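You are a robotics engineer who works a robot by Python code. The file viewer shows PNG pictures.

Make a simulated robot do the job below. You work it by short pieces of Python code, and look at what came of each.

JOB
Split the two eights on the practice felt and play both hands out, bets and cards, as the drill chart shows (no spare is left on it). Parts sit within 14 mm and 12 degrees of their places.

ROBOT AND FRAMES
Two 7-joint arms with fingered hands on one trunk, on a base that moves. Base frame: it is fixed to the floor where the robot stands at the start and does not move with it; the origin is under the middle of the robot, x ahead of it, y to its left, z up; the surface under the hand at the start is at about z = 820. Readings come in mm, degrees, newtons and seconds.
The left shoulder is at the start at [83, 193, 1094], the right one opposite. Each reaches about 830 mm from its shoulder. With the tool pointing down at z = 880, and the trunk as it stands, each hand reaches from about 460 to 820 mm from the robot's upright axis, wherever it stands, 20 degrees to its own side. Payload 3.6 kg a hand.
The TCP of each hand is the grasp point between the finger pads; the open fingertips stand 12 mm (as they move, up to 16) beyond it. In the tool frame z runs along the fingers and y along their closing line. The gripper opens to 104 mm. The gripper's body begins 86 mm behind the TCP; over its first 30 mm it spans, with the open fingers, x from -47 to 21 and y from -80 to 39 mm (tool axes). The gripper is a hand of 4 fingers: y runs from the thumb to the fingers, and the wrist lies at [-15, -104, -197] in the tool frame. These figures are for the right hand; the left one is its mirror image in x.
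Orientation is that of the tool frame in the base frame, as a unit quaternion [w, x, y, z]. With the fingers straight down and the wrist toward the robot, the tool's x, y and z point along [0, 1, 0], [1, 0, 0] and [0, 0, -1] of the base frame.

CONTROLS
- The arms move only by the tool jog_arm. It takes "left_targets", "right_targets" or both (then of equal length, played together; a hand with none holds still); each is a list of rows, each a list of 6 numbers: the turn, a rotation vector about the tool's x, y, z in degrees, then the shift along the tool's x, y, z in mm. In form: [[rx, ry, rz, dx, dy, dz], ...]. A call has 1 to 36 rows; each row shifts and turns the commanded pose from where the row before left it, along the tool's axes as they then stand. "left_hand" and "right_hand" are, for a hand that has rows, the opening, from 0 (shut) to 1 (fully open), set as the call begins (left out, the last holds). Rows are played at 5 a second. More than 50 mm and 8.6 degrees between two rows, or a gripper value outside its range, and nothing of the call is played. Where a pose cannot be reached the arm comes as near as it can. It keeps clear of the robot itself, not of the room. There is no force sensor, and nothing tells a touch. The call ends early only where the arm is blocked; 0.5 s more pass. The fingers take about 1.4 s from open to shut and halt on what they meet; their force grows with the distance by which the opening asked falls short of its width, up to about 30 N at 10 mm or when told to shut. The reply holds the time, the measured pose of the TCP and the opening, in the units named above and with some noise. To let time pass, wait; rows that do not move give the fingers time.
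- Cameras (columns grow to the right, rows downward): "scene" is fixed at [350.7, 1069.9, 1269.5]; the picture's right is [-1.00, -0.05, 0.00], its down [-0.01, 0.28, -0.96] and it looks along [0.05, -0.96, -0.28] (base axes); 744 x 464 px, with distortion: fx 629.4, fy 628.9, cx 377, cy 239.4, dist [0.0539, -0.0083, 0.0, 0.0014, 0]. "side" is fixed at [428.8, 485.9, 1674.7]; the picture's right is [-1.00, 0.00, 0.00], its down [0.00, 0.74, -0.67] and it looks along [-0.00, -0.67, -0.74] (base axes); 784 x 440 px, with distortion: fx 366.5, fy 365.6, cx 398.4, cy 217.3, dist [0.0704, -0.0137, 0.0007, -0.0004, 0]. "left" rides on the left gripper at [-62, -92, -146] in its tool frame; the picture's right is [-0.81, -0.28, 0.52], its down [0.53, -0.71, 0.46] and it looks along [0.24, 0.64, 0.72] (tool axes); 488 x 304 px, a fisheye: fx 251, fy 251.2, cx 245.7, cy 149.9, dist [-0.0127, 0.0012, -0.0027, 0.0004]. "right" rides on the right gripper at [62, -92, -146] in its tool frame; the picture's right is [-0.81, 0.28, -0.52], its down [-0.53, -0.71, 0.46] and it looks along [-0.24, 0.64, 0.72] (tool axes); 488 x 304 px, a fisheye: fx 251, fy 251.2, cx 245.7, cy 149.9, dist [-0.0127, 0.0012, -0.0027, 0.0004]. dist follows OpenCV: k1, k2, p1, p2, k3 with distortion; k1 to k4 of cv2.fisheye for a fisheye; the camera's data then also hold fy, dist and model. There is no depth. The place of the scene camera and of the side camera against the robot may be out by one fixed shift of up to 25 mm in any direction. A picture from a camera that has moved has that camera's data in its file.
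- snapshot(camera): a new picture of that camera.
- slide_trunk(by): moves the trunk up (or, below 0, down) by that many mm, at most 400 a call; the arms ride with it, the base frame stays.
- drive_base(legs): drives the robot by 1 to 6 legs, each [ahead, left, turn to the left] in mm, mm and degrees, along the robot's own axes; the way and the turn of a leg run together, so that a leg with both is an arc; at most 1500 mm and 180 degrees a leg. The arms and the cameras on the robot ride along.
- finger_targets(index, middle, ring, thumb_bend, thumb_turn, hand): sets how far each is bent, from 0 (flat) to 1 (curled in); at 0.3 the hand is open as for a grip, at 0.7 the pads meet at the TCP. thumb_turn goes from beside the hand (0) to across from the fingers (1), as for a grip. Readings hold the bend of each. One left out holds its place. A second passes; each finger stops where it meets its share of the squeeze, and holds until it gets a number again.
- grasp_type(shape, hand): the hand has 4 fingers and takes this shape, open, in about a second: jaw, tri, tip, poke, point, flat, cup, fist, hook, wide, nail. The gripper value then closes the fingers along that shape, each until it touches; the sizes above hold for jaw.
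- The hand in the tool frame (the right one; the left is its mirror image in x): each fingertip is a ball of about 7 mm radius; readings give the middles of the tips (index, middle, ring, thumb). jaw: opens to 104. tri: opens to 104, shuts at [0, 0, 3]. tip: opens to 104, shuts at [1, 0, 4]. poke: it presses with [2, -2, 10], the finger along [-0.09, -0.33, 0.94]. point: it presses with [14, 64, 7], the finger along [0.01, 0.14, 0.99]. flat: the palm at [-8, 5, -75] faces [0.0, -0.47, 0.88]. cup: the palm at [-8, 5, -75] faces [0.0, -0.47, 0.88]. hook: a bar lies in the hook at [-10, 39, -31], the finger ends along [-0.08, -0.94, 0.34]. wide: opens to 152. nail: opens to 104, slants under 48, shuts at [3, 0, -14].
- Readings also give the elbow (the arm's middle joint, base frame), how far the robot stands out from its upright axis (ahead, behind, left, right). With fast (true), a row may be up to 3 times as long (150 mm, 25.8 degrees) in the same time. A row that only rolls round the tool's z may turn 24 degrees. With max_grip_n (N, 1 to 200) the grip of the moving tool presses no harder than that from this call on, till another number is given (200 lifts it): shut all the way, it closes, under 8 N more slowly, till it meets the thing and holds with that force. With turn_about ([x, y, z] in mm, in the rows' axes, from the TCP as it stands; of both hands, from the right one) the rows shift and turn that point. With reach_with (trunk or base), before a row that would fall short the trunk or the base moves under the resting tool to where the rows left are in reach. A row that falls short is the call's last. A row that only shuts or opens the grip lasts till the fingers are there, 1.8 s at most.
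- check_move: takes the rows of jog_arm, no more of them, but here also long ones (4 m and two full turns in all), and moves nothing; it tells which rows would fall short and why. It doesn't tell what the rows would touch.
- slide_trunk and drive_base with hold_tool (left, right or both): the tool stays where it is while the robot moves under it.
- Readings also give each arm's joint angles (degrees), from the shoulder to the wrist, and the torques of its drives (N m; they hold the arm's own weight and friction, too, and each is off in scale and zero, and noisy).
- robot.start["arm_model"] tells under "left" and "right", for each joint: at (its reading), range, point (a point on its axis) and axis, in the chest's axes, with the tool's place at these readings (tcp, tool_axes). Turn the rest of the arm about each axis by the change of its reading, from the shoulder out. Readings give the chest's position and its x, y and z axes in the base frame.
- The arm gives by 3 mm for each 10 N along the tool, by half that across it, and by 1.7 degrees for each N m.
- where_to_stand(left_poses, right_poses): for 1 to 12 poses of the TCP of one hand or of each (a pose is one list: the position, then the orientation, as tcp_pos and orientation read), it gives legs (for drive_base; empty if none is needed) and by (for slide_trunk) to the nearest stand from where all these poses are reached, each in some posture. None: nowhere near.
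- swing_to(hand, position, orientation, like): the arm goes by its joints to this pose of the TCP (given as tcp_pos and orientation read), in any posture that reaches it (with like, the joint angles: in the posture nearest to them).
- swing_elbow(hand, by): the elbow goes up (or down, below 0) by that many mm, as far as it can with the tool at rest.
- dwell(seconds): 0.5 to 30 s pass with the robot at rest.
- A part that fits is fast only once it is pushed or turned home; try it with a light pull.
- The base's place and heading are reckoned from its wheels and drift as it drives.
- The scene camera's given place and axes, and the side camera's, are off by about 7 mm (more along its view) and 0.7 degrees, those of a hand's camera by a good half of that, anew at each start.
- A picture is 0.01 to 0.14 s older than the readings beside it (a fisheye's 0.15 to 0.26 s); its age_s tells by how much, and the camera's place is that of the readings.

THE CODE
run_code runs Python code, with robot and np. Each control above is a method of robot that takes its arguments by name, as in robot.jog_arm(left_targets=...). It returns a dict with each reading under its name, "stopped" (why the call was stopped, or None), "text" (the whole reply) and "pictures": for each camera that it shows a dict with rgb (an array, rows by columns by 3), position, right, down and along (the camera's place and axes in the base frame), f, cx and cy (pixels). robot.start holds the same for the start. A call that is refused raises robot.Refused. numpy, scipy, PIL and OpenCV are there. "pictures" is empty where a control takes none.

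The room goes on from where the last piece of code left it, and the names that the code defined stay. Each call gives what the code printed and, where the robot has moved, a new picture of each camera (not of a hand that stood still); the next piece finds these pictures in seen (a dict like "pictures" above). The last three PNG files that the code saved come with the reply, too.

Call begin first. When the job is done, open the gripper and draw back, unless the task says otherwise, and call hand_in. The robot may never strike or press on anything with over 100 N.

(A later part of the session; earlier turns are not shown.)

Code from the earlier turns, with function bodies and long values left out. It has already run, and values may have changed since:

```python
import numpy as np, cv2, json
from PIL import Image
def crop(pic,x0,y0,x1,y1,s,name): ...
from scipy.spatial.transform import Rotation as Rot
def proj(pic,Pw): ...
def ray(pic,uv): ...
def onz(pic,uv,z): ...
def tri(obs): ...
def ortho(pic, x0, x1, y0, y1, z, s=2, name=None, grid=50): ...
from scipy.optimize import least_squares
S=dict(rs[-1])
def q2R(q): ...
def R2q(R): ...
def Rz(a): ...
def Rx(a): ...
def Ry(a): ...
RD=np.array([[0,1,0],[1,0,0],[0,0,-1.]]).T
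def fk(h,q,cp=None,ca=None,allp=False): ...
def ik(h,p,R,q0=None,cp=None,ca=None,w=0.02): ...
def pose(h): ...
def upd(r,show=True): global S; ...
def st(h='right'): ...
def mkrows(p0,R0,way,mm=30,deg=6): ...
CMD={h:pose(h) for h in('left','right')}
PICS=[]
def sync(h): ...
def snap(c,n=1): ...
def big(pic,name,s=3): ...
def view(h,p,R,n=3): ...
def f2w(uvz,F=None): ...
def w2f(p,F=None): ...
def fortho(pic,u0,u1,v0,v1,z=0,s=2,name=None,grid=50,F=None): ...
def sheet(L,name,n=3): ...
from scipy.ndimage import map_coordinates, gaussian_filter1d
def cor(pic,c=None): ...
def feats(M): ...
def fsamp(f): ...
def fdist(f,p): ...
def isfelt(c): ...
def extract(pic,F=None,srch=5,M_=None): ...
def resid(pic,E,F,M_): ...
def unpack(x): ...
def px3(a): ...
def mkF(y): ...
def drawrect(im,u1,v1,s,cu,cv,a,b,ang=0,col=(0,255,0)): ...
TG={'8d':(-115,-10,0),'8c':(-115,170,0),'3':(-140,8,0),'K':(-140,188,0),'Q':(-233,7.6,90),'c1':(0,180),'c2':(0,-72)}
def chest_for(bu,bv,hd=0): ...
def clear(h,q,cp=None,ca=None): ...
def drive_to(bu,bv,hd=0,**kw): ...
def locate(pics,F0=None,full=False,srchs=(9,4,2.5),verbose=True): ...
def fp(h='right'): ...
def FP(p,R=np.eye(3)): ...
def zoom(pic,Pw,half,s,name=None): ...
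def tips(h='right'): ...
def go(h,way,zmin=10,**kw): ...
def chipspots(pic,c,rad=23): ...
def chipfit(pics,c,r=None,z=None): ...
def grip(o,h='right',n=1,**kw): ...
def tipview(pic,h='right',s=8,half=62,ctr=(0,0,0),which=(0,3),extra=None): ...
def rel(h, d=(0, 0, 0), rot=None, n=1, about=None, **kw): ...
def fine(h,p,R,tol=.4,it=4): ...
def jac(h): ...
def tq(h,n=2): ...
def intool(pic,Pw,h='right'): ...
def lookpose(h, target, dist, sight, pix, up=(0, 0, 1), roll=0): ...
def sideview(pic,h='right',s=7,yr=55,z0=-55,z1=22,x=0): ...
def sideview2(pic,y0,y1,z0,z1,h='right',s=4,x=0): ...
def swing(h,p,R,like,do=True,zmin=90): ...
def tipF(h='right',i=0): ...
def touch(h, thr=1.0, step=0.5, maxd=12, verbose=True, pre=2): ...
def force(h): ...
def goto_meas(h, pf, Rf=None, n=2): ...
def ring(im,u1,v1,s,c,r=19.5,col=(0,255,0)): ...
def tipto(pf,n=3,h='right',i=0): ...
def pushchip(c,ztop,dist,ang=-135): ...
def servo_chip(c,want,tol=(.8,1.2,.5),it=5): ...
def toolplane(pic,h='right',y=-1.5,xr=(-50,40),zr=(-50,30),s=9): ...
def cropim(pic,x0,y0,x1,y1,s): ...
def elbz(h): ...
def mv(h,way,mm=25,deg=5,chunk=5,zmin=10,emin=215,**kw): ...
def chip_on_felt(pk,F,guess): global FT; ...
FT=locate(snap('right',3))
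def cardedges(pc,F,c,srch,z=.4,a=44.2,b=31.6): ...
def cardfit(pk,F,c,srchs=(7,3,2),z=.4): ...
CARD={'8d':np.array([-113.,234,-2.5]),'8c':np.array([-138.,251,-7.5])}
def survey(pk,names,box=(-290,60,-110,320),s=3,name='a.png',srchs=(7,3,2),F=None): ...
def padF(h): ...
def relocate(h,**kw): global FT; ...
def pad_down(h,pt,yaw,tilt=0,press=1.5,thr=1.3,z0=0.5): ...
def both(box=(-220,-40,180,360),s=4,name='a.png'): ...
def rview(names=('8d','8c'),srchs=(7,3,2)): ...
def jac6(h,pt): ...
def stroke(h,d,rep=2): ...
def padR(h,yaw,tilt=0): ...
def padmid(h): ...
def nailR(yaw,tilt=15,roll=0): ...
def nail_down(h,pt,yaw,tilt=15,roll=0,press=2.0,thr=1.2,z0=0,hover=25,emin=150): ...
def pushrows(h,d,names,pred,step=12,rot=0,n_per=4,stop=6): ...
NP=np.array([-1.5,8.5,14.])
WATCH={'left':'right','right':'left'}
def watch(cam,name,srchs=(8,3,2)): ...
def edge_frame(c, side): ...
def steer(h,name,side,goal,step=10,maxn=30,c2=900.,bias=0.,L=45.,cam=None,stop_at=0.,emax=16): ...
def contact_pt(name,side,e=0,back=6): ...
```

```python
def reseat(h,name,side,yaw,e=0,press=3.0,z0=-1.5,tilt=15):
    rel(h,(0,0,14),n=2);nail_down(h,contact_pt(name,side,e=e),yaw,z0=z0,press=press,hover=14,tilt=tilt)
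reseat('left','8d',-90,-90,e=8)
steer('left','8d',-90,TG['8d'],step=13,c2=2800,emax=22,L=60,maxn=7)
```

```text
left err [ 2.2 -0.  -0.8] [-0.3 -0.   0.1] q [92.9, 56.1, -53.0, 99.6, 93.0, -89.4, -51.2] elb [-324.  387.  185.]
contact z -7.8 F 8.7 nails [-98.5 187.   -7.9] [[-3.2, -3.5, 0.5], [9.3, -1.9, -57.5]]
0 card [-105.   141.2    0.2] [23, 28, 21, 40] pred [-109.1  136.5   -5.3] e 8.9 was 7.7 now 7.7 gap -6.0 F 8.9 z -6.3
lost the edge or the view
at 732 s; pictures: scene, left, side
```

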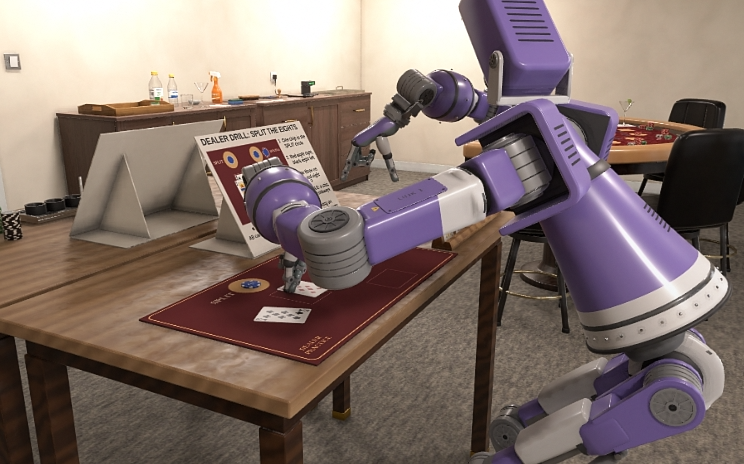

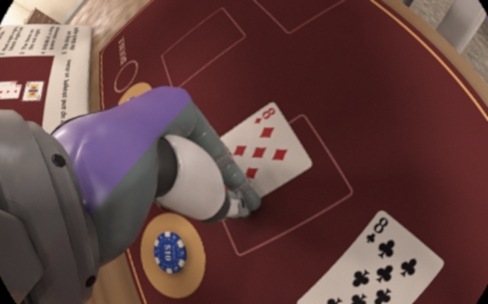

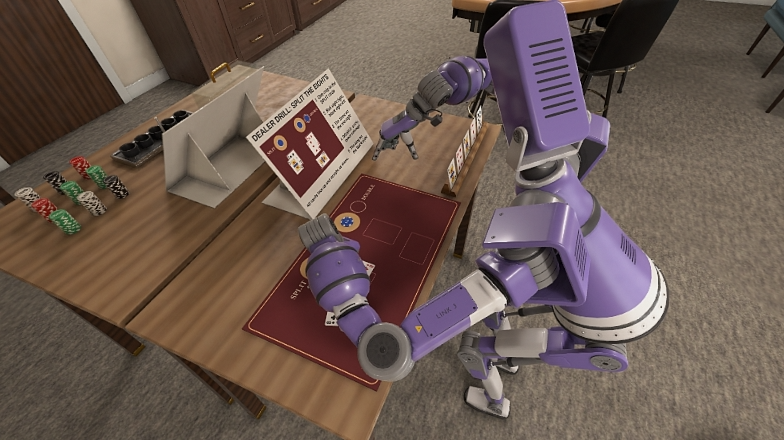

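```python
rel('left',(0,3,0));rel('left',(0,0,30),n=3)
upd(robot.jog_arm(left_targets=[[0]*6],left_hand=0.3,max_grip_n=200))
upd(robot.grasp_type(shape='poke',hand='left'));upd(robot.dwell(seconds=1.5));print(S['left_fingertips'],S['left_bend'])
def padmid(h): return np.array(S[h+'_fingertips'][0])+[0,5.5,8.5]
def nail_down(h,pt,yaw,tilt=15,press=2.0,thr=1.2,z0=0,hover=25,emin=150,verbose=False):
    R=nailR(yaw,tilt);mv(h,(f2w((pt[0],pt[1],hover))-R@padmid(h),R),zmin=5,emin=emin);pk=relocate(h,verbose=False)
    if hover>15:
        rel(h,np.array([pt[0],pt[1],12])-padF(h),(FT['R'].T@nailR(yaw,tilt))@fp(h)[1].T,n=3);pk=relocate(h,verbose=False)
    rel(h,np.array([pt[0],pt[1],z0+5])-padF(h),n=3)
    touch(h,thr,maxd=10,verbose=verbose);z=padF(h)[2];rel(h,(0,0,-press));upd(robot.dwell(seconds=.5));print('contact z',z.round(1),'F',force(h),'nail',padF(h).round(1),S[h+'_fingertips'][0])
print(rview(srchs=(5,2,2)))
nail_down('left',contact_pt('8d',-90,e=16),-90,press=2.0,verbose=True)
steer('left','8d',-90,TG['8d'],step=13,c2=2800,emax=22,L=60,maxn=5)
```

```text
[[-2.5, -0.8, 2.6], [8.3, -3.4, -46.4], [24.8, -6.7, -55.0], [-6.3, -3.3, -41.2]] [0.71, 0.93, 0.95, 1.0, 1.0]
{'8d': ([-105.1, 141.2, 0.1], [28, 28, 36, 40]), '8c': ([-144.0, 269.9, 20.9], [28, 28, 39, 40])}
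left err [ 2.8 -1.4 -0. ] [ 0.   0.3 -0.3] q [96.0, 53.2, -54.4, 97.1, 93.1, -91.1, -50.5] elb [-307.  376.  189.]
[(14.2, 15.7, 0.1), (13.7, 13.6, -0.0), (13.2, 14.8, 0.5), (12.7, 14.7, -0.0), (12.2, 13.5, 0.1), (11.7, 12.3, 0.5), (11.2, 11.7, -0.6), (10.7, 12.1, 1.4)]
contact z -0.3 F 4.0 nail [-89.3 174.9  -0.3] [-1.7, -0.2, 3.0]
0 card [-106.9  126.3   -6.6] [20, 28, 33, 40] pred [-105.7  128.2   -5.7] e 22.0 was 15.8 now 23.6 gap 2.1 F 3.7 z -0.4
1 card [-109.   118.9   -7.1] [26, 28, 22, 40] pred [-108.4  113.4   -7.3] e 2.7 was 23.6 now 0.2 gap 2.0 F 3.9 z -0.4
2 card [-110.   103.    -3.5] [26, 28, 20, 40] pred [-110.5  106.    -6.2] e -3.2 was 0.2 now -1.9 gap 0.7 F 6.0 z -0.2
3 card [-111.4   92.    -3.1] [23, 28, 19, 40] pred [-110.9   90.1   -4.3] e 3.0 was -1.9 now 0.4 gap -1.3 F 3.8 z -0.6
4 card [-111.6   81.6   -2.3] [21, 28, 18, 40] pred [-112.1   79.    -3.3] e 0.8 was 0.4 now 1.0 gap 0.5 F 1.5 z -1.8
at 761 s; pictures: scene, left, side
```

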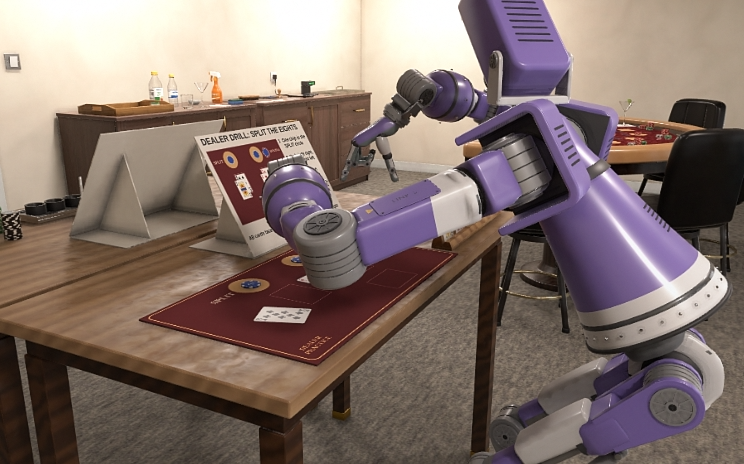

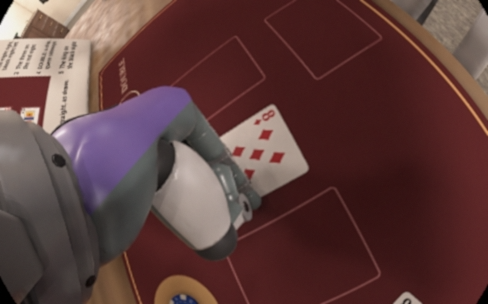

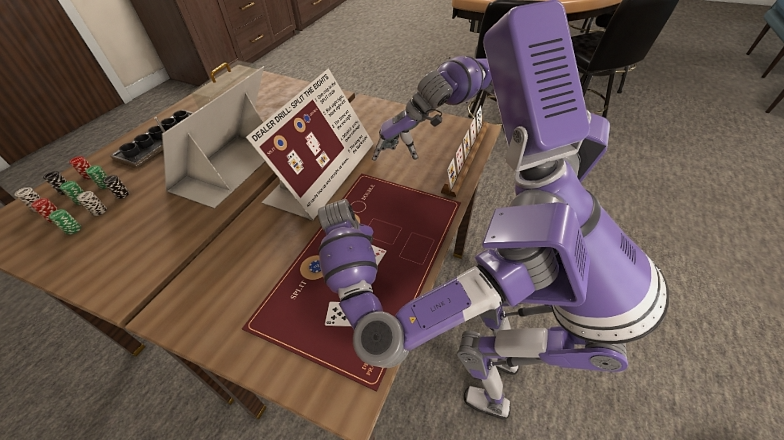

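```python
rel('left',(0,0,-.7))
steer('left','8d',-90,TG['8d'],step=13,c2=2600,emax=22,L=50,maxn=12,bias=1.5,stop_at=1.0)
print(elbz('left'))
```

```text
0 card [-111.2   67.2   -4.5] [21, 28, 20, 40] pred [-112.2   68.6   -3.3] e 3.7 was -0.3 now 4.6 gap 1.4 F 5.9 z -0.3
1 card [-113.5   51.5   -4.1] [23, 28, 19, 40] pred [-112.3   54.2   -4.7] e 0.5 was 4.6 now 1.9 gap 1.7 F 8.9 z -1.0
2 card [-114.8   41.6   -0.9] [21, 28, 16, 40] pred [-114.3   38.5   -3. ] e -3.8 was 1.9 now -5.7 gap 1.2 F 8.7 z -1.4
3 card [-113.7   26.9   -0.5] [20, 28, 17, 40] pred [-115.    28.6   -0.6] e -1.3 was -5.7 now -2.6 gap 1.6 F 7.4 z -0.3
4 card [-113.8   13.9   -2.7] [17, 28, 21, 40] pred [-114.    13.9   -1.8] e 4.3 was -2.6 now 3.9 gap 1.2 F 7.7 z -1.2
5 card [-115.1    1.9   -0.4] [19, 28, 17, 40] pred [-114.2    0.9   -1.4] e -4.6 was 3.9 now -2.0 gap 2.1 F 8.0 z 0.3
6 card [-114.3   -9.6    2.1] [16, 28, 17, 40] pred [-115.1   -9.     0. ] e -1.9 was -2.0 now -3.2 gap 1.0 F 7.6 z 0.3
152.05984502113367
at 777 s; pictures: scene, left, side
```

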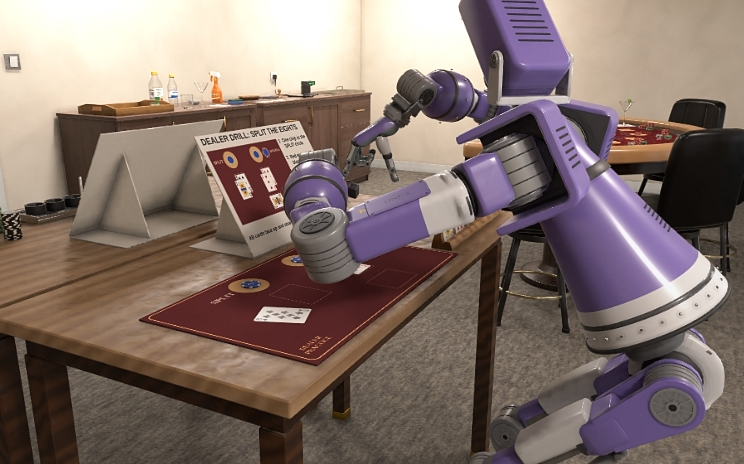

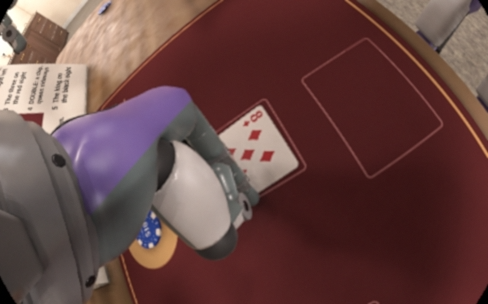

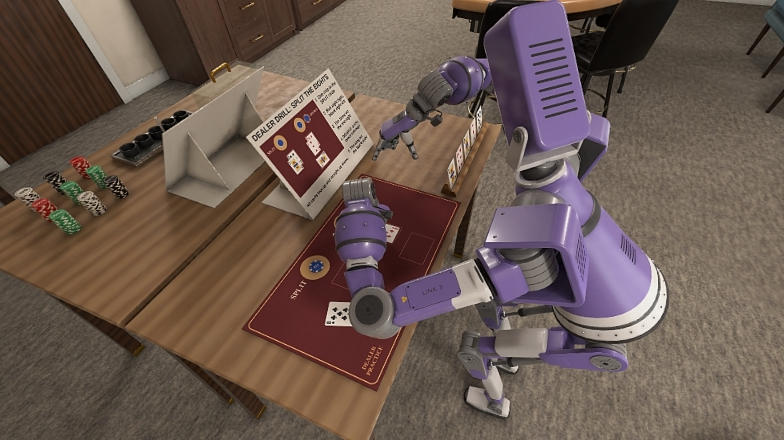

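```python
rel('left',(0,6,0),n=2);rel('left',(0,0,35),n=3)
upd(robot.swing_elbow(hand='left',by=50))
print(rview(srchs=(5,2,2)))
nail_down('left',contact_pt('8c',-90,e=1),-75,press=2.5,verbose=True)
steer('left','8c',-90,TG['8c'],step=11,c2=2500,emax=26,L=42,maxn=13,bias=1.5,stop_at=1.0)
```

```text
{'8d': ([-114.0, -12.8, 2.4], [24, 28, 33, 40]), '8c': ([-144.0, 270.2, 20.9], [28, 28, 39, 40])}
left err [4.6 1.4 0.4] [-0.3 -0.1 -0. ] q [100.4, 81.9, -67.7, 104.6, 104.9, -77.3, -54.7] elb [-429.  446.  255.]
[(14.7, 16.2, 0.6), (14.2, 14.4, -0.3), (13.7, 13.7, 0.1), (13.2, 12.6, 1.3)]
contact z 0.7 F 4.6 nail [-156.1  304.3   -1.5] [-1.7, 0.2, 3.6]
0 card [-140.3  261.5   24.1] [25, 28, 19, 40] pred [-139.9  260.    22.6] e -6.8 was -0.7 now -7.8 gap -2.1 F 4.9 z -1.3
1 card [-137.1  255.4   24.9] [22, 28, 20, 40] pred [-135.8  251.4   24. ] e 0.2 was -7.8 now -0.7 gap -1.3 F 4.0 z -0.5
2 card [-132.5  245.6   23. ] [21, 28, 22, 40] pred [-132.5  245.4   24.4] e 2.0 was -0.7 now 1.2 gap -2.4 F 4.5 z 0.3
3 card [-130.   239.7   22.4] [19, 28, 20, 40] pred [-128.2  235.5   22.8] e 0.8 was 1.2 now 1.2 gap -1.7 F 0.8 z -0.9
4 card [-126.7  232.2   20.8] [17, 28, 25, 40] pred [-125.9  229.5   21. ] e 5.4 was 1.2 now 5.4 gap -1.3 F 1.3 z -0.8
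5 card [-122.5  219.1   16.7] [21, 28, 27, 40] pred [-122.9  221.9   19.1] e 6.8 was 5.4 now 7.9 gap -1.6 F 2.3 z -1.0
6 card [-121.3  212.6   16.9] [19, 28, 21, 40] pred [-119.4  208.6   15.5] e 4.7 was 7.9 now 3.7 gap 1.4 F -2.1 z 1.3
7 card [-117.7  200.2   14.4] [19, 28, 22, 40] pred [-118.3  202.    15.4] e 5.7 was 3.7 now 5.9 gap -0.8 F 0.0 z 0.2
8 card [-116.   189.7    8.2] [28, 28, 30, 40] pred [-115.5  189.4    8.7] e 22.4 was 5.9 now 25.6 gap -0.0 F -0.4 z 1.4
9 card [-115.3  181.7    4.6] [21, 28, 30, 40] pred [-114.9  178.7    3.5] e 18.4 was 25.6 now 19.0 gap -0.9 F 0.4 z -1.7
10 card [-115.7  170.3   -0.5] [22, 28, 30, 40] pred [-114.9  171.     0. ] e 18.6 was 19.0 now 18.8 gap 0.9 F 0.8 z -0.7
at 817 s; pictures: scene, left, side
```

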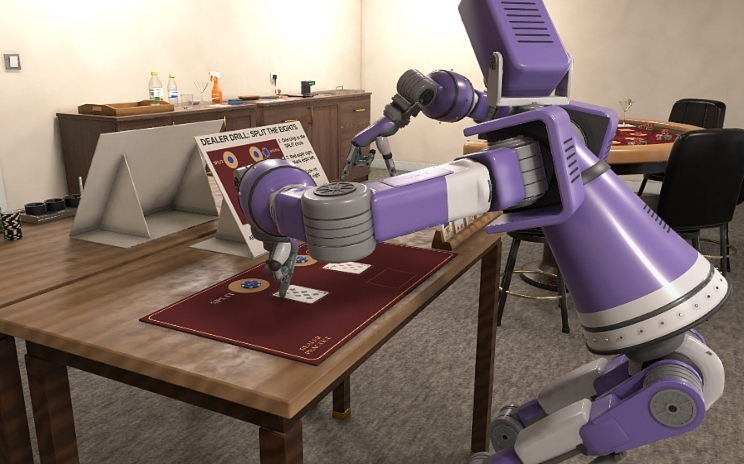

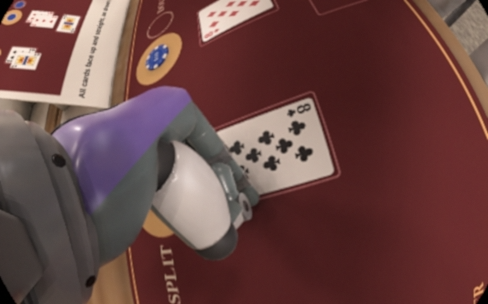

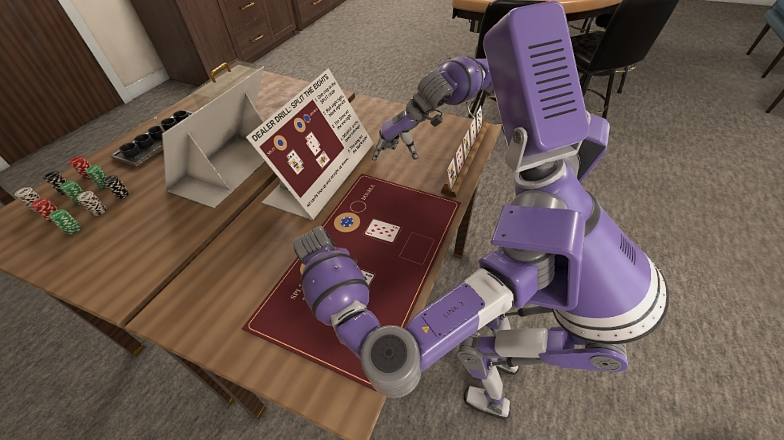

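```python
rel('left',(0,14,0),n=4);rel('left',(0,0,40),n=3)
mv('left',FP((-130,330,150),Rz(-40)),emin=150)
pk=relocate('right');survey(pk,['8d','8c'],srchs=(6,3,2));print(chip_on_felt(pk,locate(pk,full=True),(-3,178)),chip_on_felt(pk,locate(pk,full=True),(0,0)))
```

```text
left err [ 2.8 -0.  -1.6] [-0.3  0.   0. ] q [112.2, 91.3, -65.0, 105.3, 110.0, -69.6, -26.2] elb [-476.  453.  275.]
locate: shift [-0.61  1.1   0.48  0.14 -0.    0.  ] n [242] med 0.08
locate: shift [-0.05 -0.02  0.11 -0.04 -0.1  -0.07] n [242] med 0.06
8d [-114.   -12.8    2.3] [28, 28, 40, 40] off target [ 1.  -2.8  2.3]
8c [-115.7  170.3   -0.5] [28, 28, 39, 40] off target [-0.7  0.3 -0.5]
locate: shift [-0.05 -0.02  0.11 -0.04 -0.1  -0.07] n [242] med 0.06
locate: shift [-0.05 -0.02  0.11 -0.04 -0.1  -0.07] n [242] med 0.06
(array([ -3.4, 177.1]), np.float64(17.2), [6], np.float64(0.09)) (array([-0.2,  0.1]), np.float64(16.99), [6], np.float64(0.08))
at 823 s; pictures: scene, left, side, a.png
```

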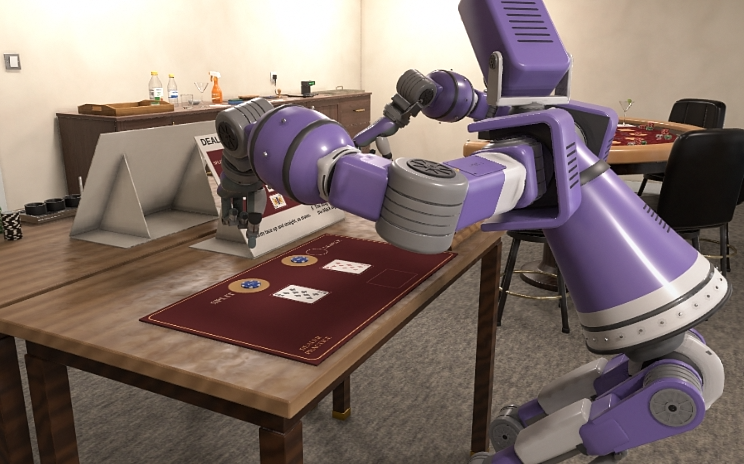

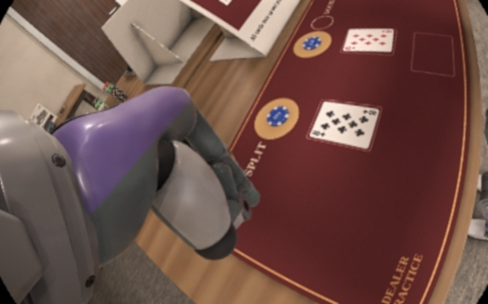

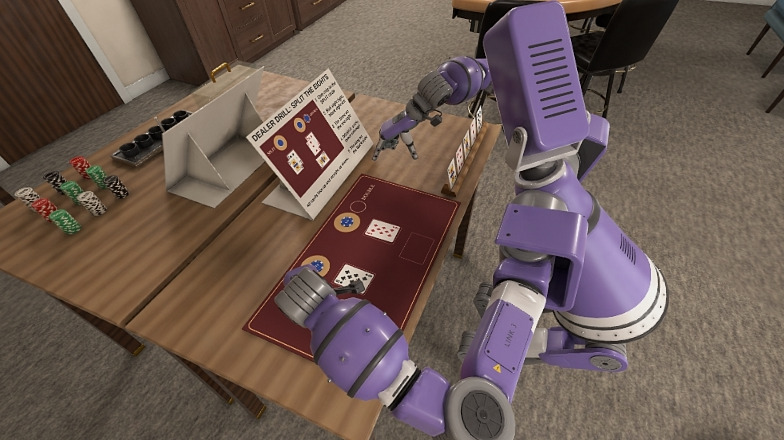

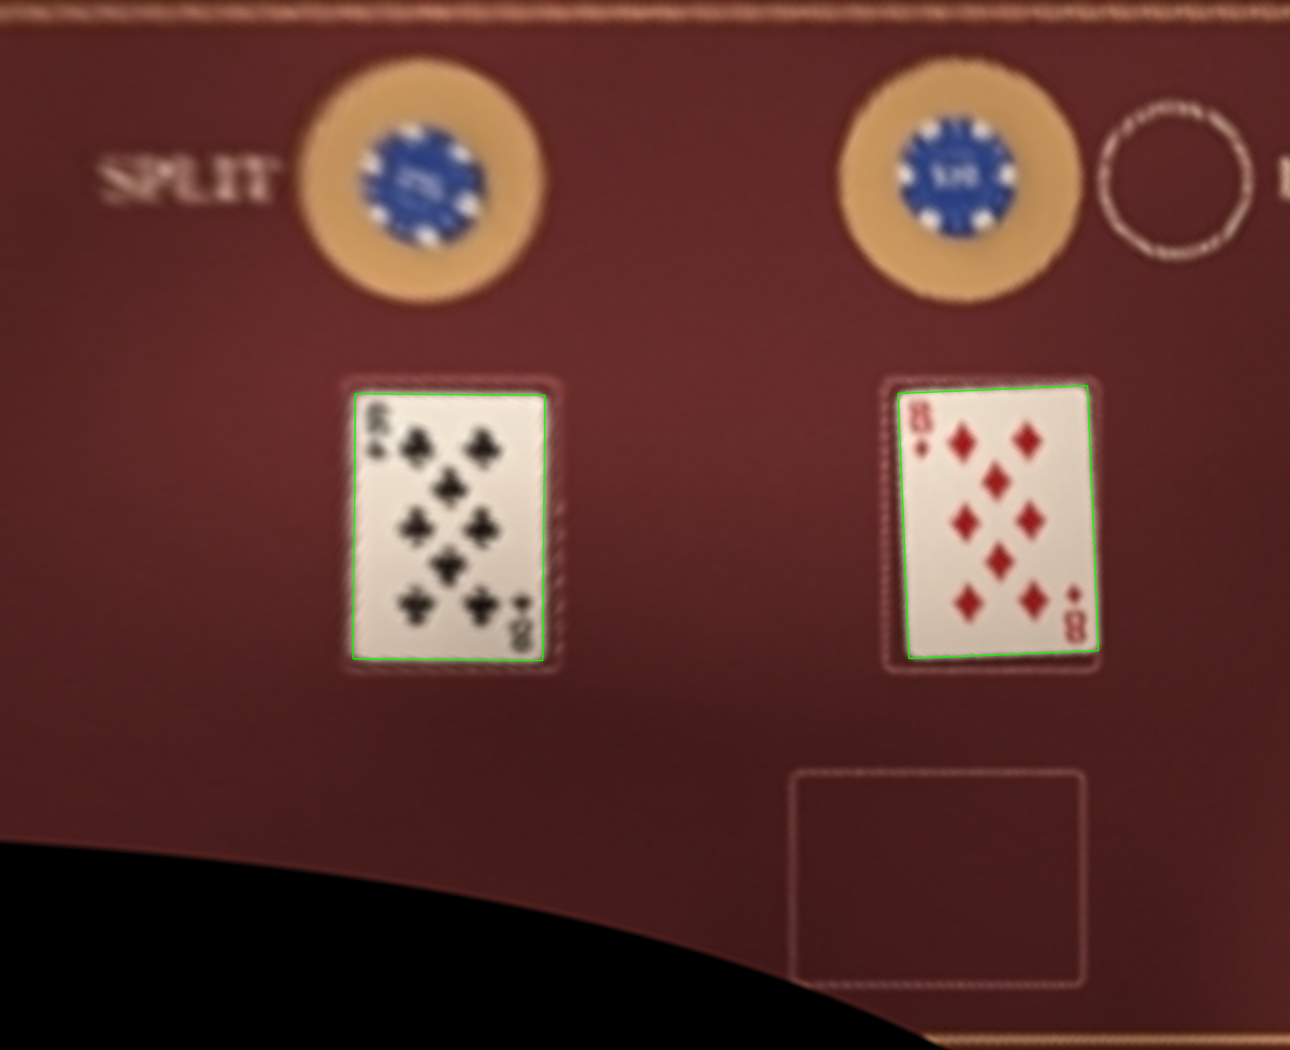

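```python
FTR=FT
upd(robot.grasp_type(shape='tri',hand='right'));grip(0.35,n=4,max_grip_n=3)
RK=[]
for p,R in[((-190,-400,200),Rz(-15)),((-225,-500,190),Rz(-35)),((-230,-590,175),Rz(-15)),((-240,-600,170),Rz(-30)@Ry(-12))]:
    try:
        mv('right',FP(p,R));upd(robot.dwell(seconds=.6));RK.append(snap('right',4))
    except Exception as e: print(e)
sheet([cv2.resize(p['rgb'],None,fx=1.5,fy=1.5,interpolation=cv2.INTER_CUBIC) for p in RK],'a.png',2)
```

```text
grip 0.35 36.1 [0.56, 0.56, 0.95, 0.56, 1.0] [9.6, 25.0, 4.1] [-0.1, -25.7, 3.0]
right err [2.  2.6 0. ] [-0.1 -0.1  0.2] q [138.0, 92.9, -72.9, 135.3, 81.3, -92.0, 54.3] elb [-492. -560.  275.]
right err [1.8 2.2 1.2] [0.2 0.2 0.2] q [136.7, 105.1, -73.0, 131.1, 75.4, -95.3, 55.0] elb [-555. -554.  261.]
right err [ 2.   0.7 -2.1] [-0.  -0.2 -0. ] q [135.7, 112.5, -76.7, 111.2, 86.3, -78.4, 12.9] elb [-594. -544.  249.]
right err [ 1.8 -0.1 -0.5] [-0.2 -0.3  0.1] q [139.6, 121.9, -83.5, 124.5, 68.8, -69.5, 32.2] elb [-638. -520.  234.]
at 838 s; pictures: scene, right, side, a.png
```

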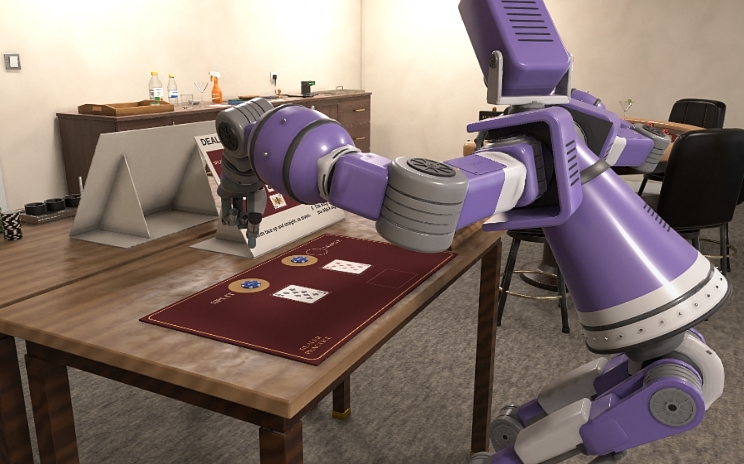

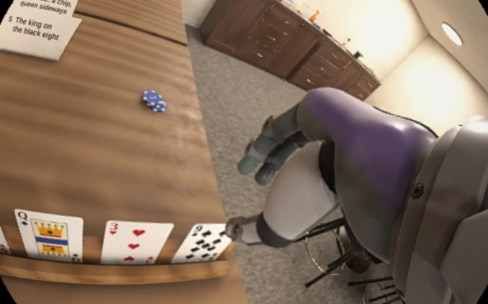

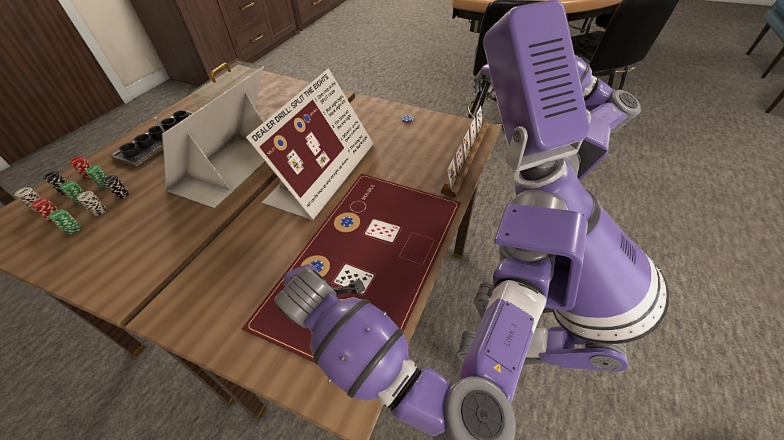

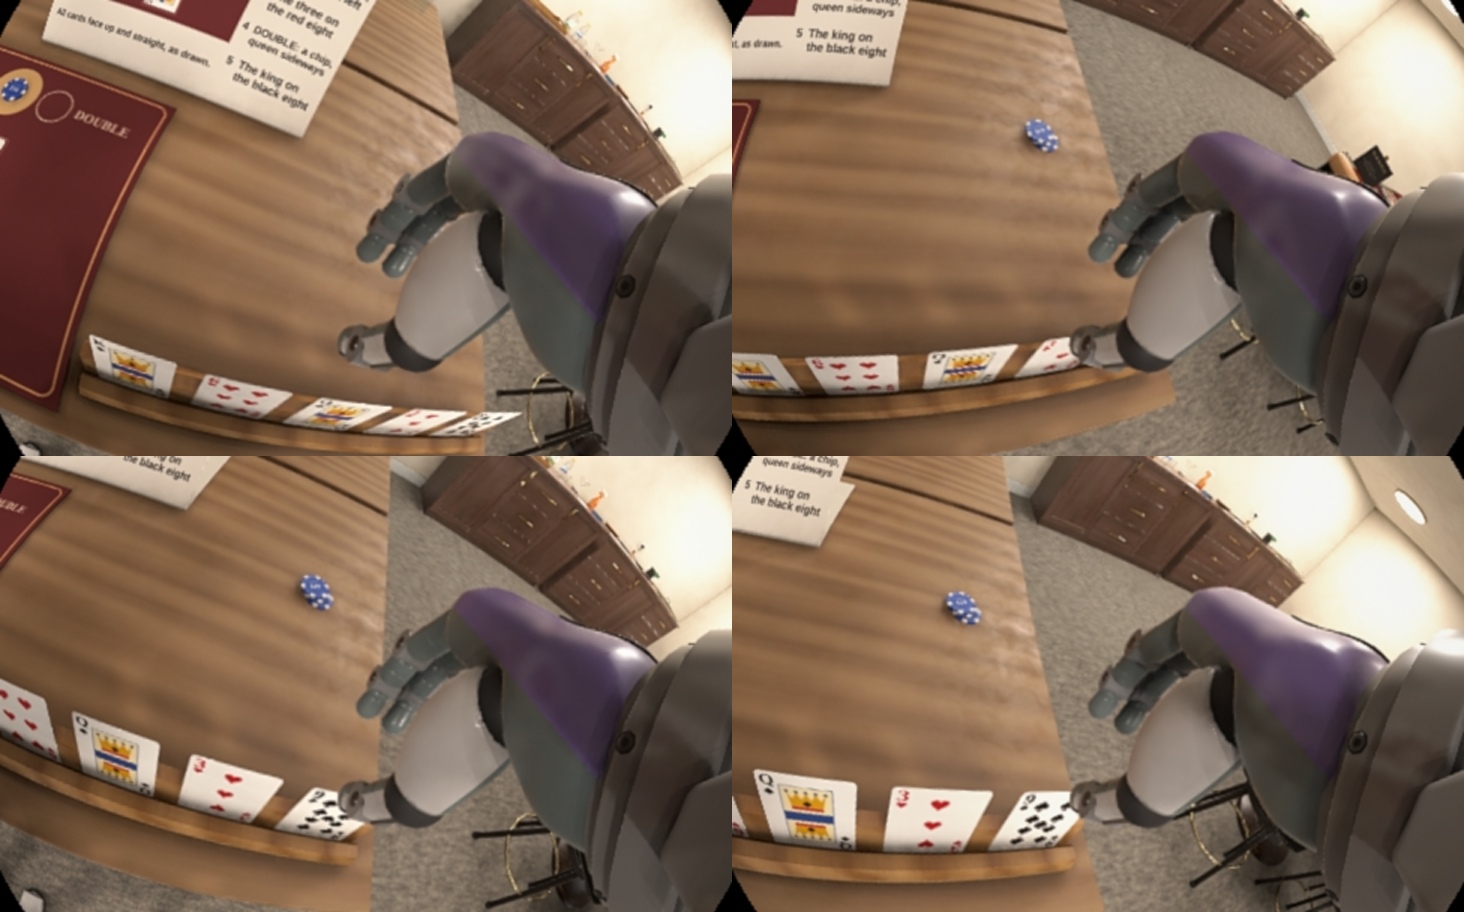

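```python
def edges3(pc,C,srch,sides=(0,2,3),amin=-20):
    im=pc['rgb'].astype(float);H,W=im.shape[:2];t=np.arange(-srch-3,srch+3.01,.25);out=[]
    for si,(n,L,d) in enumerate((((1,0),31.6,44.2),((-1,0),31.6,44.2),((0,1),44.2,31.6),((0,-1),44.2,31.6))):
        if si not in sides: continue
        n=np.array(n,float);tg=np.array([-n[1],n[0]])
        for s in np.arange(-L+5,L-4,2.):
            if (n*d+tg*s)[0]<amin: continue
            pp=n*d+tg*s+t[:,None]*n;u=proj(pc,f2w(pp,C))
            if u.min()<3 or u[:,0].max()>W-4 or u[:,1].max()>H-4: continue
            col=np.stack([map_coordinates(im[...,k],[u[:,1],u[:,0]],order=1) for k in range(3)],-1)
            g=gaussian_filter1d(col[:,2],2);dd=-np.gradient(g);ok=np.zeros(len(t),bool)
            for k in range(12,len(t)-12):
                i,j=k-10,k+10;ok[k]=col[j,0]>1.35*col[j,2] and col[j,2]<.7*col[i,2] and col[i,2]>85 and col[i,0]<1.35*col[i,2]
            if not ok.any(): continue
            k=np.argmax(dd*ok);i,j=k-10,k+10
            w=np.clip(dd[i:j+1]-.3*dd[k],0,None);tt=(w*t[i:j+1]).sum()/w.sum()
            out.append(np.r_[proj(pc,f2w(n*d+tg*s+tt*n,C)),n,d,si])
    return np.array(out).reshape(-1,6)
def card3d(pics,C,srchs=(7,3,2),sides=(0,2,3),amin=-20,w=(.02,.02,.02,.03,.03,.03)):
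    pcs=[cor(p) for p in pics]
    for s in srchs:
        Es=[edges3(p,C,s,sides,amin) for p in pcs];C0=C
        def mk(y): return dict(o=C0['o']+C0['R']@y[:3],R=C0['R']@Rot.from_rotvec(np.radians(y[3:6])).as_matrix())
        def fun(y):
            Cn=mk(y);res=[]
            for p,E in zip(pcs,Es):
                if len(E)==0: continue
                d=ray(p,E[:,:2])@Cn['R'];o=w2f(p['position'],Cn);x=o+d*(-o[2]/d[:,2])[:,None]
                tg=np.c_[-E[:,3],E[:,2],0*E[:,2]];pn=np.cross(tg,d);pn/=np.linalg.norm(pn,axis=1)[:,None]
                res.append(((x[:,:2]*E[:,2:4]).sum(1)-E[:,4]-.2)*np.abs((pn[:,:2]*E[:,2:4]).sum(1)))
            return np.concatenate(res+[y*np.array(w)])
        r=least_squares(fun,np.zeros(6),loss='cauchy',f_scale=.4);C=mk(r.x)
    return C,[np.bincount(E[:,5].astype(int),minlength=4).tolist() for E in Es],np.median(abs(r.fun)).round(2)
def cardinfo(C):
    R=FT['R'].T@C['R'];top=w2f(C['o']+C['R'][:,0]*44.2)
    return 'top mid',top.round(1),'lean',np.degrees(np.arcsin(R[0,0])).round(1),'yaw',np.degrees(np.arctan2(-R[0,1],R[1,1])).round(1),'roll',np.degrees(np.arcsin(R[2,1])).round(1)
def drawcard(pic,C,s=3):
    im=cv2.resize(pic['rgb'],None,fx=s,fy=s,interpolation=cv2.INTER_CUBIC)
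    for Ci in(C if isinstance(C,list) else [C]):
        c=np.array([(44.2,31.6),(44.2,-31.6),(-44.2,-31.6),(-44.2,31.6),(44.2,31.6)]);pts=np.concatenate([np.linspace(c[i],c[i+1],10) for i in range(4)])
        cv2.polylines(im,[np.round((proj(cor(pic),f2w(pts,Ci))*s+(s-1)/2)*16).astype(np.int32)],True,(0,255,0),1,cv2.LINE_AA,4)
    return im
RC={}
for k,v,ps in(('3',-538.5,[RK[0],RK[2],RK[3]]),('Q',-453.5,RK),('K',-283.5,RK[:2])):
    R=FT['R']@Ry(-78);C=dict(o=f2w((-230,v,88))-R[:,0]*44.2,R=R);RC[k],n,e=card3d(ps,C);print(k,cardinfo(RC[k]),n,e)
Image.fromarray(np.vstack([drawcard(RK[3],list(RC.values()))[550:],drawcard(RK[0],list(RC.values()))[550:]])).save('a.png')
```

```text
3 ('top mid', array([-227.9, -538.1,   89.2]), 'lean', np.float64(12.4), 'yaw', np.float64(-0.4), 'roll', np.float64(-0.2)) [[25, 0, 29, 30], [28, 0, 30, 30], [28, 0, 30, 30]] 0.2
Q ('top mid', array([-228.4, -453.1,   88.7]), 'lean', np.float64(13.3), 'yaw', np.float64(0.4), 'roll', np.float64(0.2)) [[28, 0, 30, 30], [28, 0, 30, 30], [28, 0, 30, 30], [28, 0, 30, 30]] 0.23
K ('top mid', array([-228.5, -283.5,   88.6]), 'lean', np.float64(13.6), 'yaw', np.float64(2.6), 'roll', np.float64(0.7)) [[28, 0, 30, 30], [11, 0, 0, 30]] 0.12
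at 838 s; pictures: a.png
```

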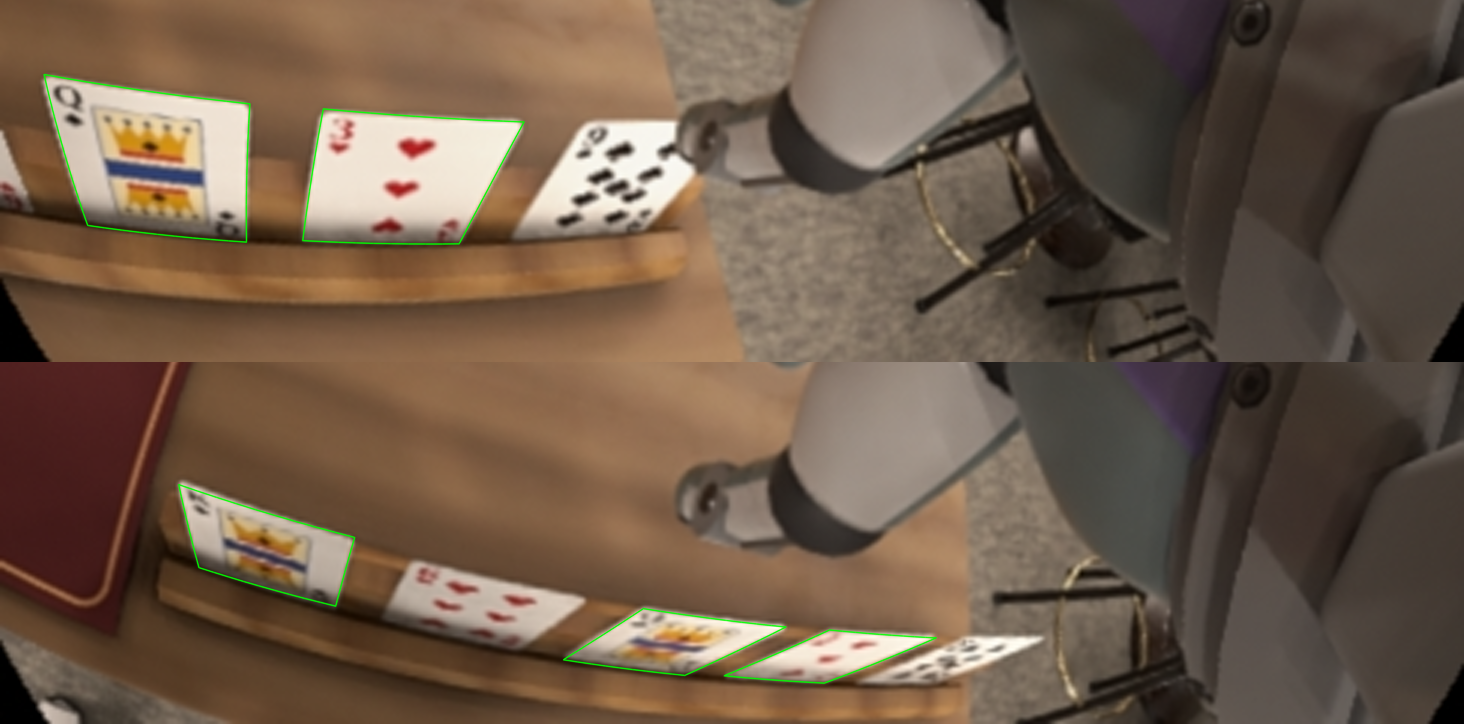

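```python
def card_in_tool(pk,C,h='right'):
    Sx=pk['S'];R=q2R(Sx[h+'_orientation']);p=np.array(Sx[h+'_tcp_pos']);return dict(o=R.T@(C['o']-p),R=R.T@C['R'])
def tool_info(T): return 'top mid',(T['o']+44.2*T['R'][:,0]).round(1),'bottom mid',(T['o']-44.2*T['R'][:,0]).round(1),'left dir',T['R'][:,1].round(3)
def rack_approach(k,lean=13,depth=11):
    R=FP((0,0,0),Ry(lean))[1];top=RC[k]['o']+RC[k]['R'][:,0]*44.2
    mv('right',(top-R[:,2]*50,R));upd(robot.dwell(seconds=.6))
    mv('right',(top-R[:,2]*20,R),mm=10);upd(robot.dwell(seconds=.6));pk=snap('right',3)
    C,n,e=card3d([pk],RC[k],w=(.05,.05,.05,.6,.6,.6));T=card_in_tool(pk,C);print(tool_info(T),n,e)
    t=T['o']+44.2*T['R'][:,0];rel('right',fp()[1]@np.array([t[0],t[1],0]))
    rel('right',fp()[1]@np.array([0,0,t[2]+depth]),n=6);upd(robot.dwell(seconds=.6));pk2=snap('right',3)
    C,n,e=card3d([pk2],C,w=(.05,.05,.3,.6,.6,.6));print(tool_info(card_in_tool(pk2,C)),n,e)
    sheet([drawcard(pk,C)[400:,400:1100],drawcard(pk2,C)[400:,400:1100]],'a.png',2);return C
grip(0.3,n=2)
C3=rack_approach('3')
```

```text
grip 0.3 30.9 [0.58, 0.58, 0.95, 0.58, 1.0] [8.7, 23.2, 4.0] [-0.1, -24.3, 3.4]
right err [3.3 1.3 0.6] [ 0.  -0.1  0.2] q [133.7, 103.3, -82.1, 109.7, 91.3, -84.0, 6.1] elb [-550. -555.  262.]
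right err [1.1 1.4 0.7] [-0.1 -0.2  0. ] q [131.4, 106.4, -85.1, 112.4, 90.3, -78.6, 5.8] elb [-563. -551.  263.]
('top mid', array([-2.3, -1.6, 19.1]), 'bottom mid', array([ -2.3,  -0.8, 107.5]), 'left dir', array([ 1.   , -0.01 ,  0.001])) [[21, 0, 30, 0]] 0.05
('top mid', array([-0.2, -1.5, -7.3]), 'bottom mid', array([-0.4, -0.7, 81.1]), 'left dir', array([ 1.   , -0.012,  0.002])) [[19, 0, 30, 0]] 0.06
at 846 s; pictures: scene, right, side, a.png
```

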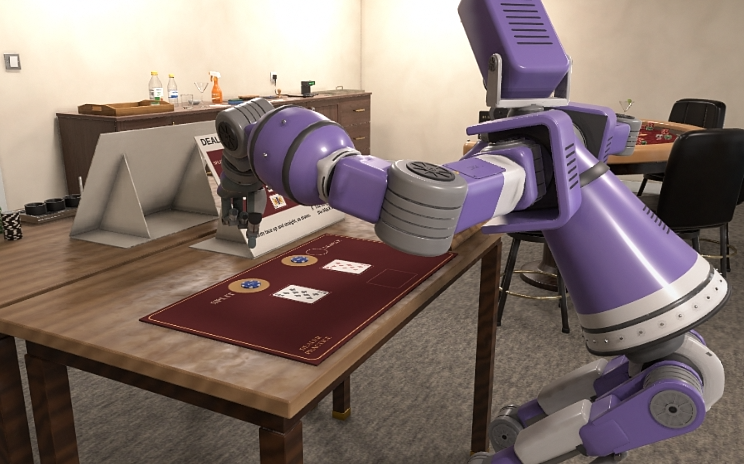

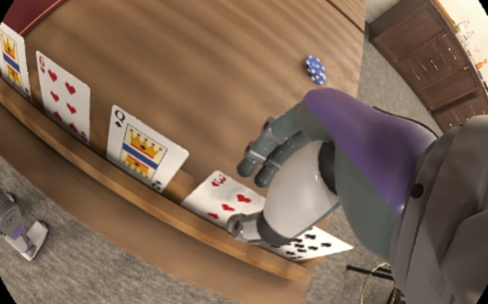

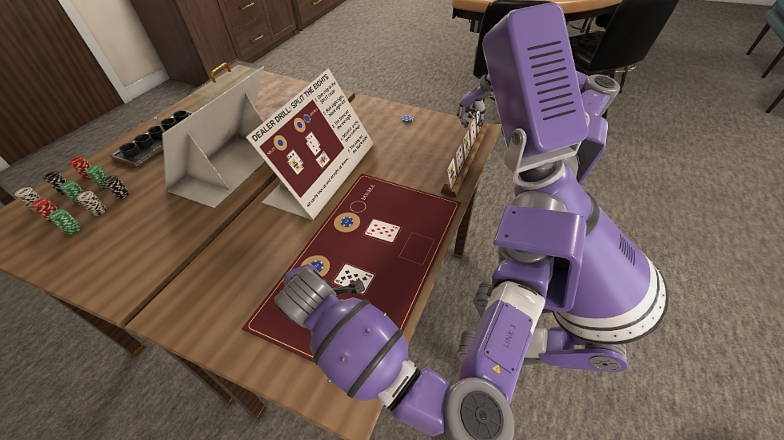

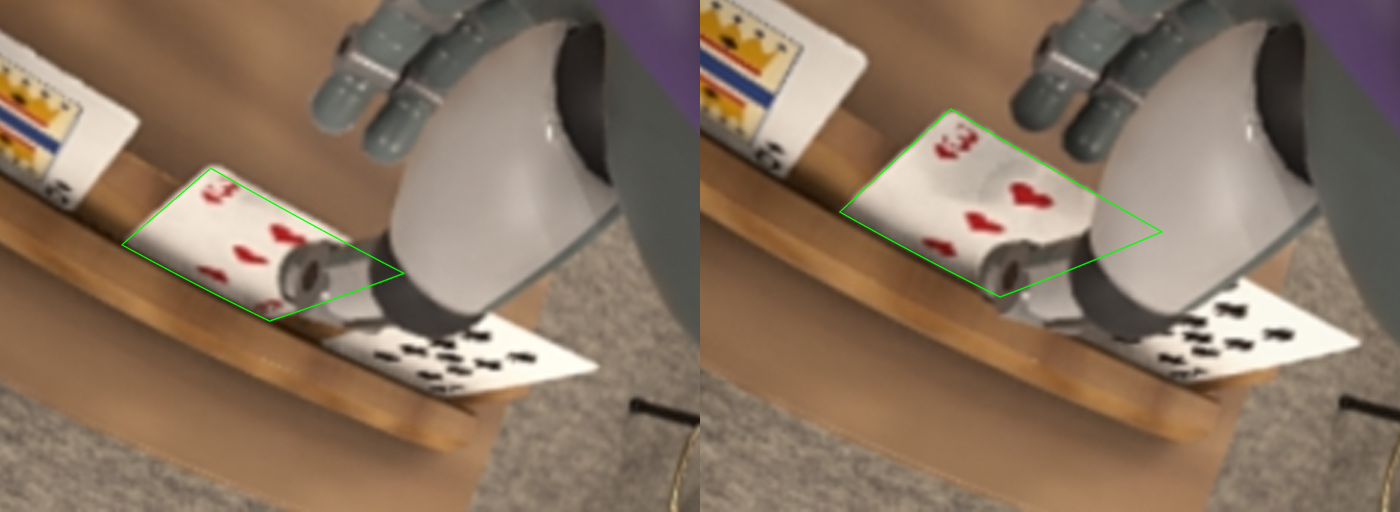

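```python
def relT(h,d,n=1,**kw): return rel(h,FT['R'].T@CMD[h][1]@np.array(d,float),n=n,**kw)
relT('right',(0,-1,2));grip(0.12,n=3);grip(0.0,n=8,max_grip_n=3);upd(robot.dwell(seconds=.6));print(S['right_fingertips']);p1=snap('right',3)
relT('right',(0,0,-12),n=4);upd(robot.dwell(seconds=.6));print(S['right_fingertips']);p2=snap('right',3)
sheet([cv2.resize(p['rgb'][130:304,130:370],None,fx=3,fy=3,interpolation=cv2.INTER_CUBIC) for p in(p1,p2)],'a.png',2)
```

```text
grip 0.12 11.6 [0.65, 0.65, 0.95, 0.66, 1.0] [9.5, 13.4, 3.7] [-0.6, -14.0, 3.3]
grip 0.0 0.0 [0.7, 0.7, 0.98, 0.7, 1.0] [7.9, 7.0, 3.8] [0.7, -5.5, 3.4]
[[7.9, 7.0, 3.8], [-8.1, 5.1, 3.7], [-25.6, -5.8, -59.7], [0.7, -5.5, 3.4]]
[[7.9, 7.0, 3.8], [-8.1, 5.1, 3.7], [-25.6, -5.8, -59.7], [0.7, -5.5, 3.4]]
at 853 s; pictures: scene, right, side, a.png
```

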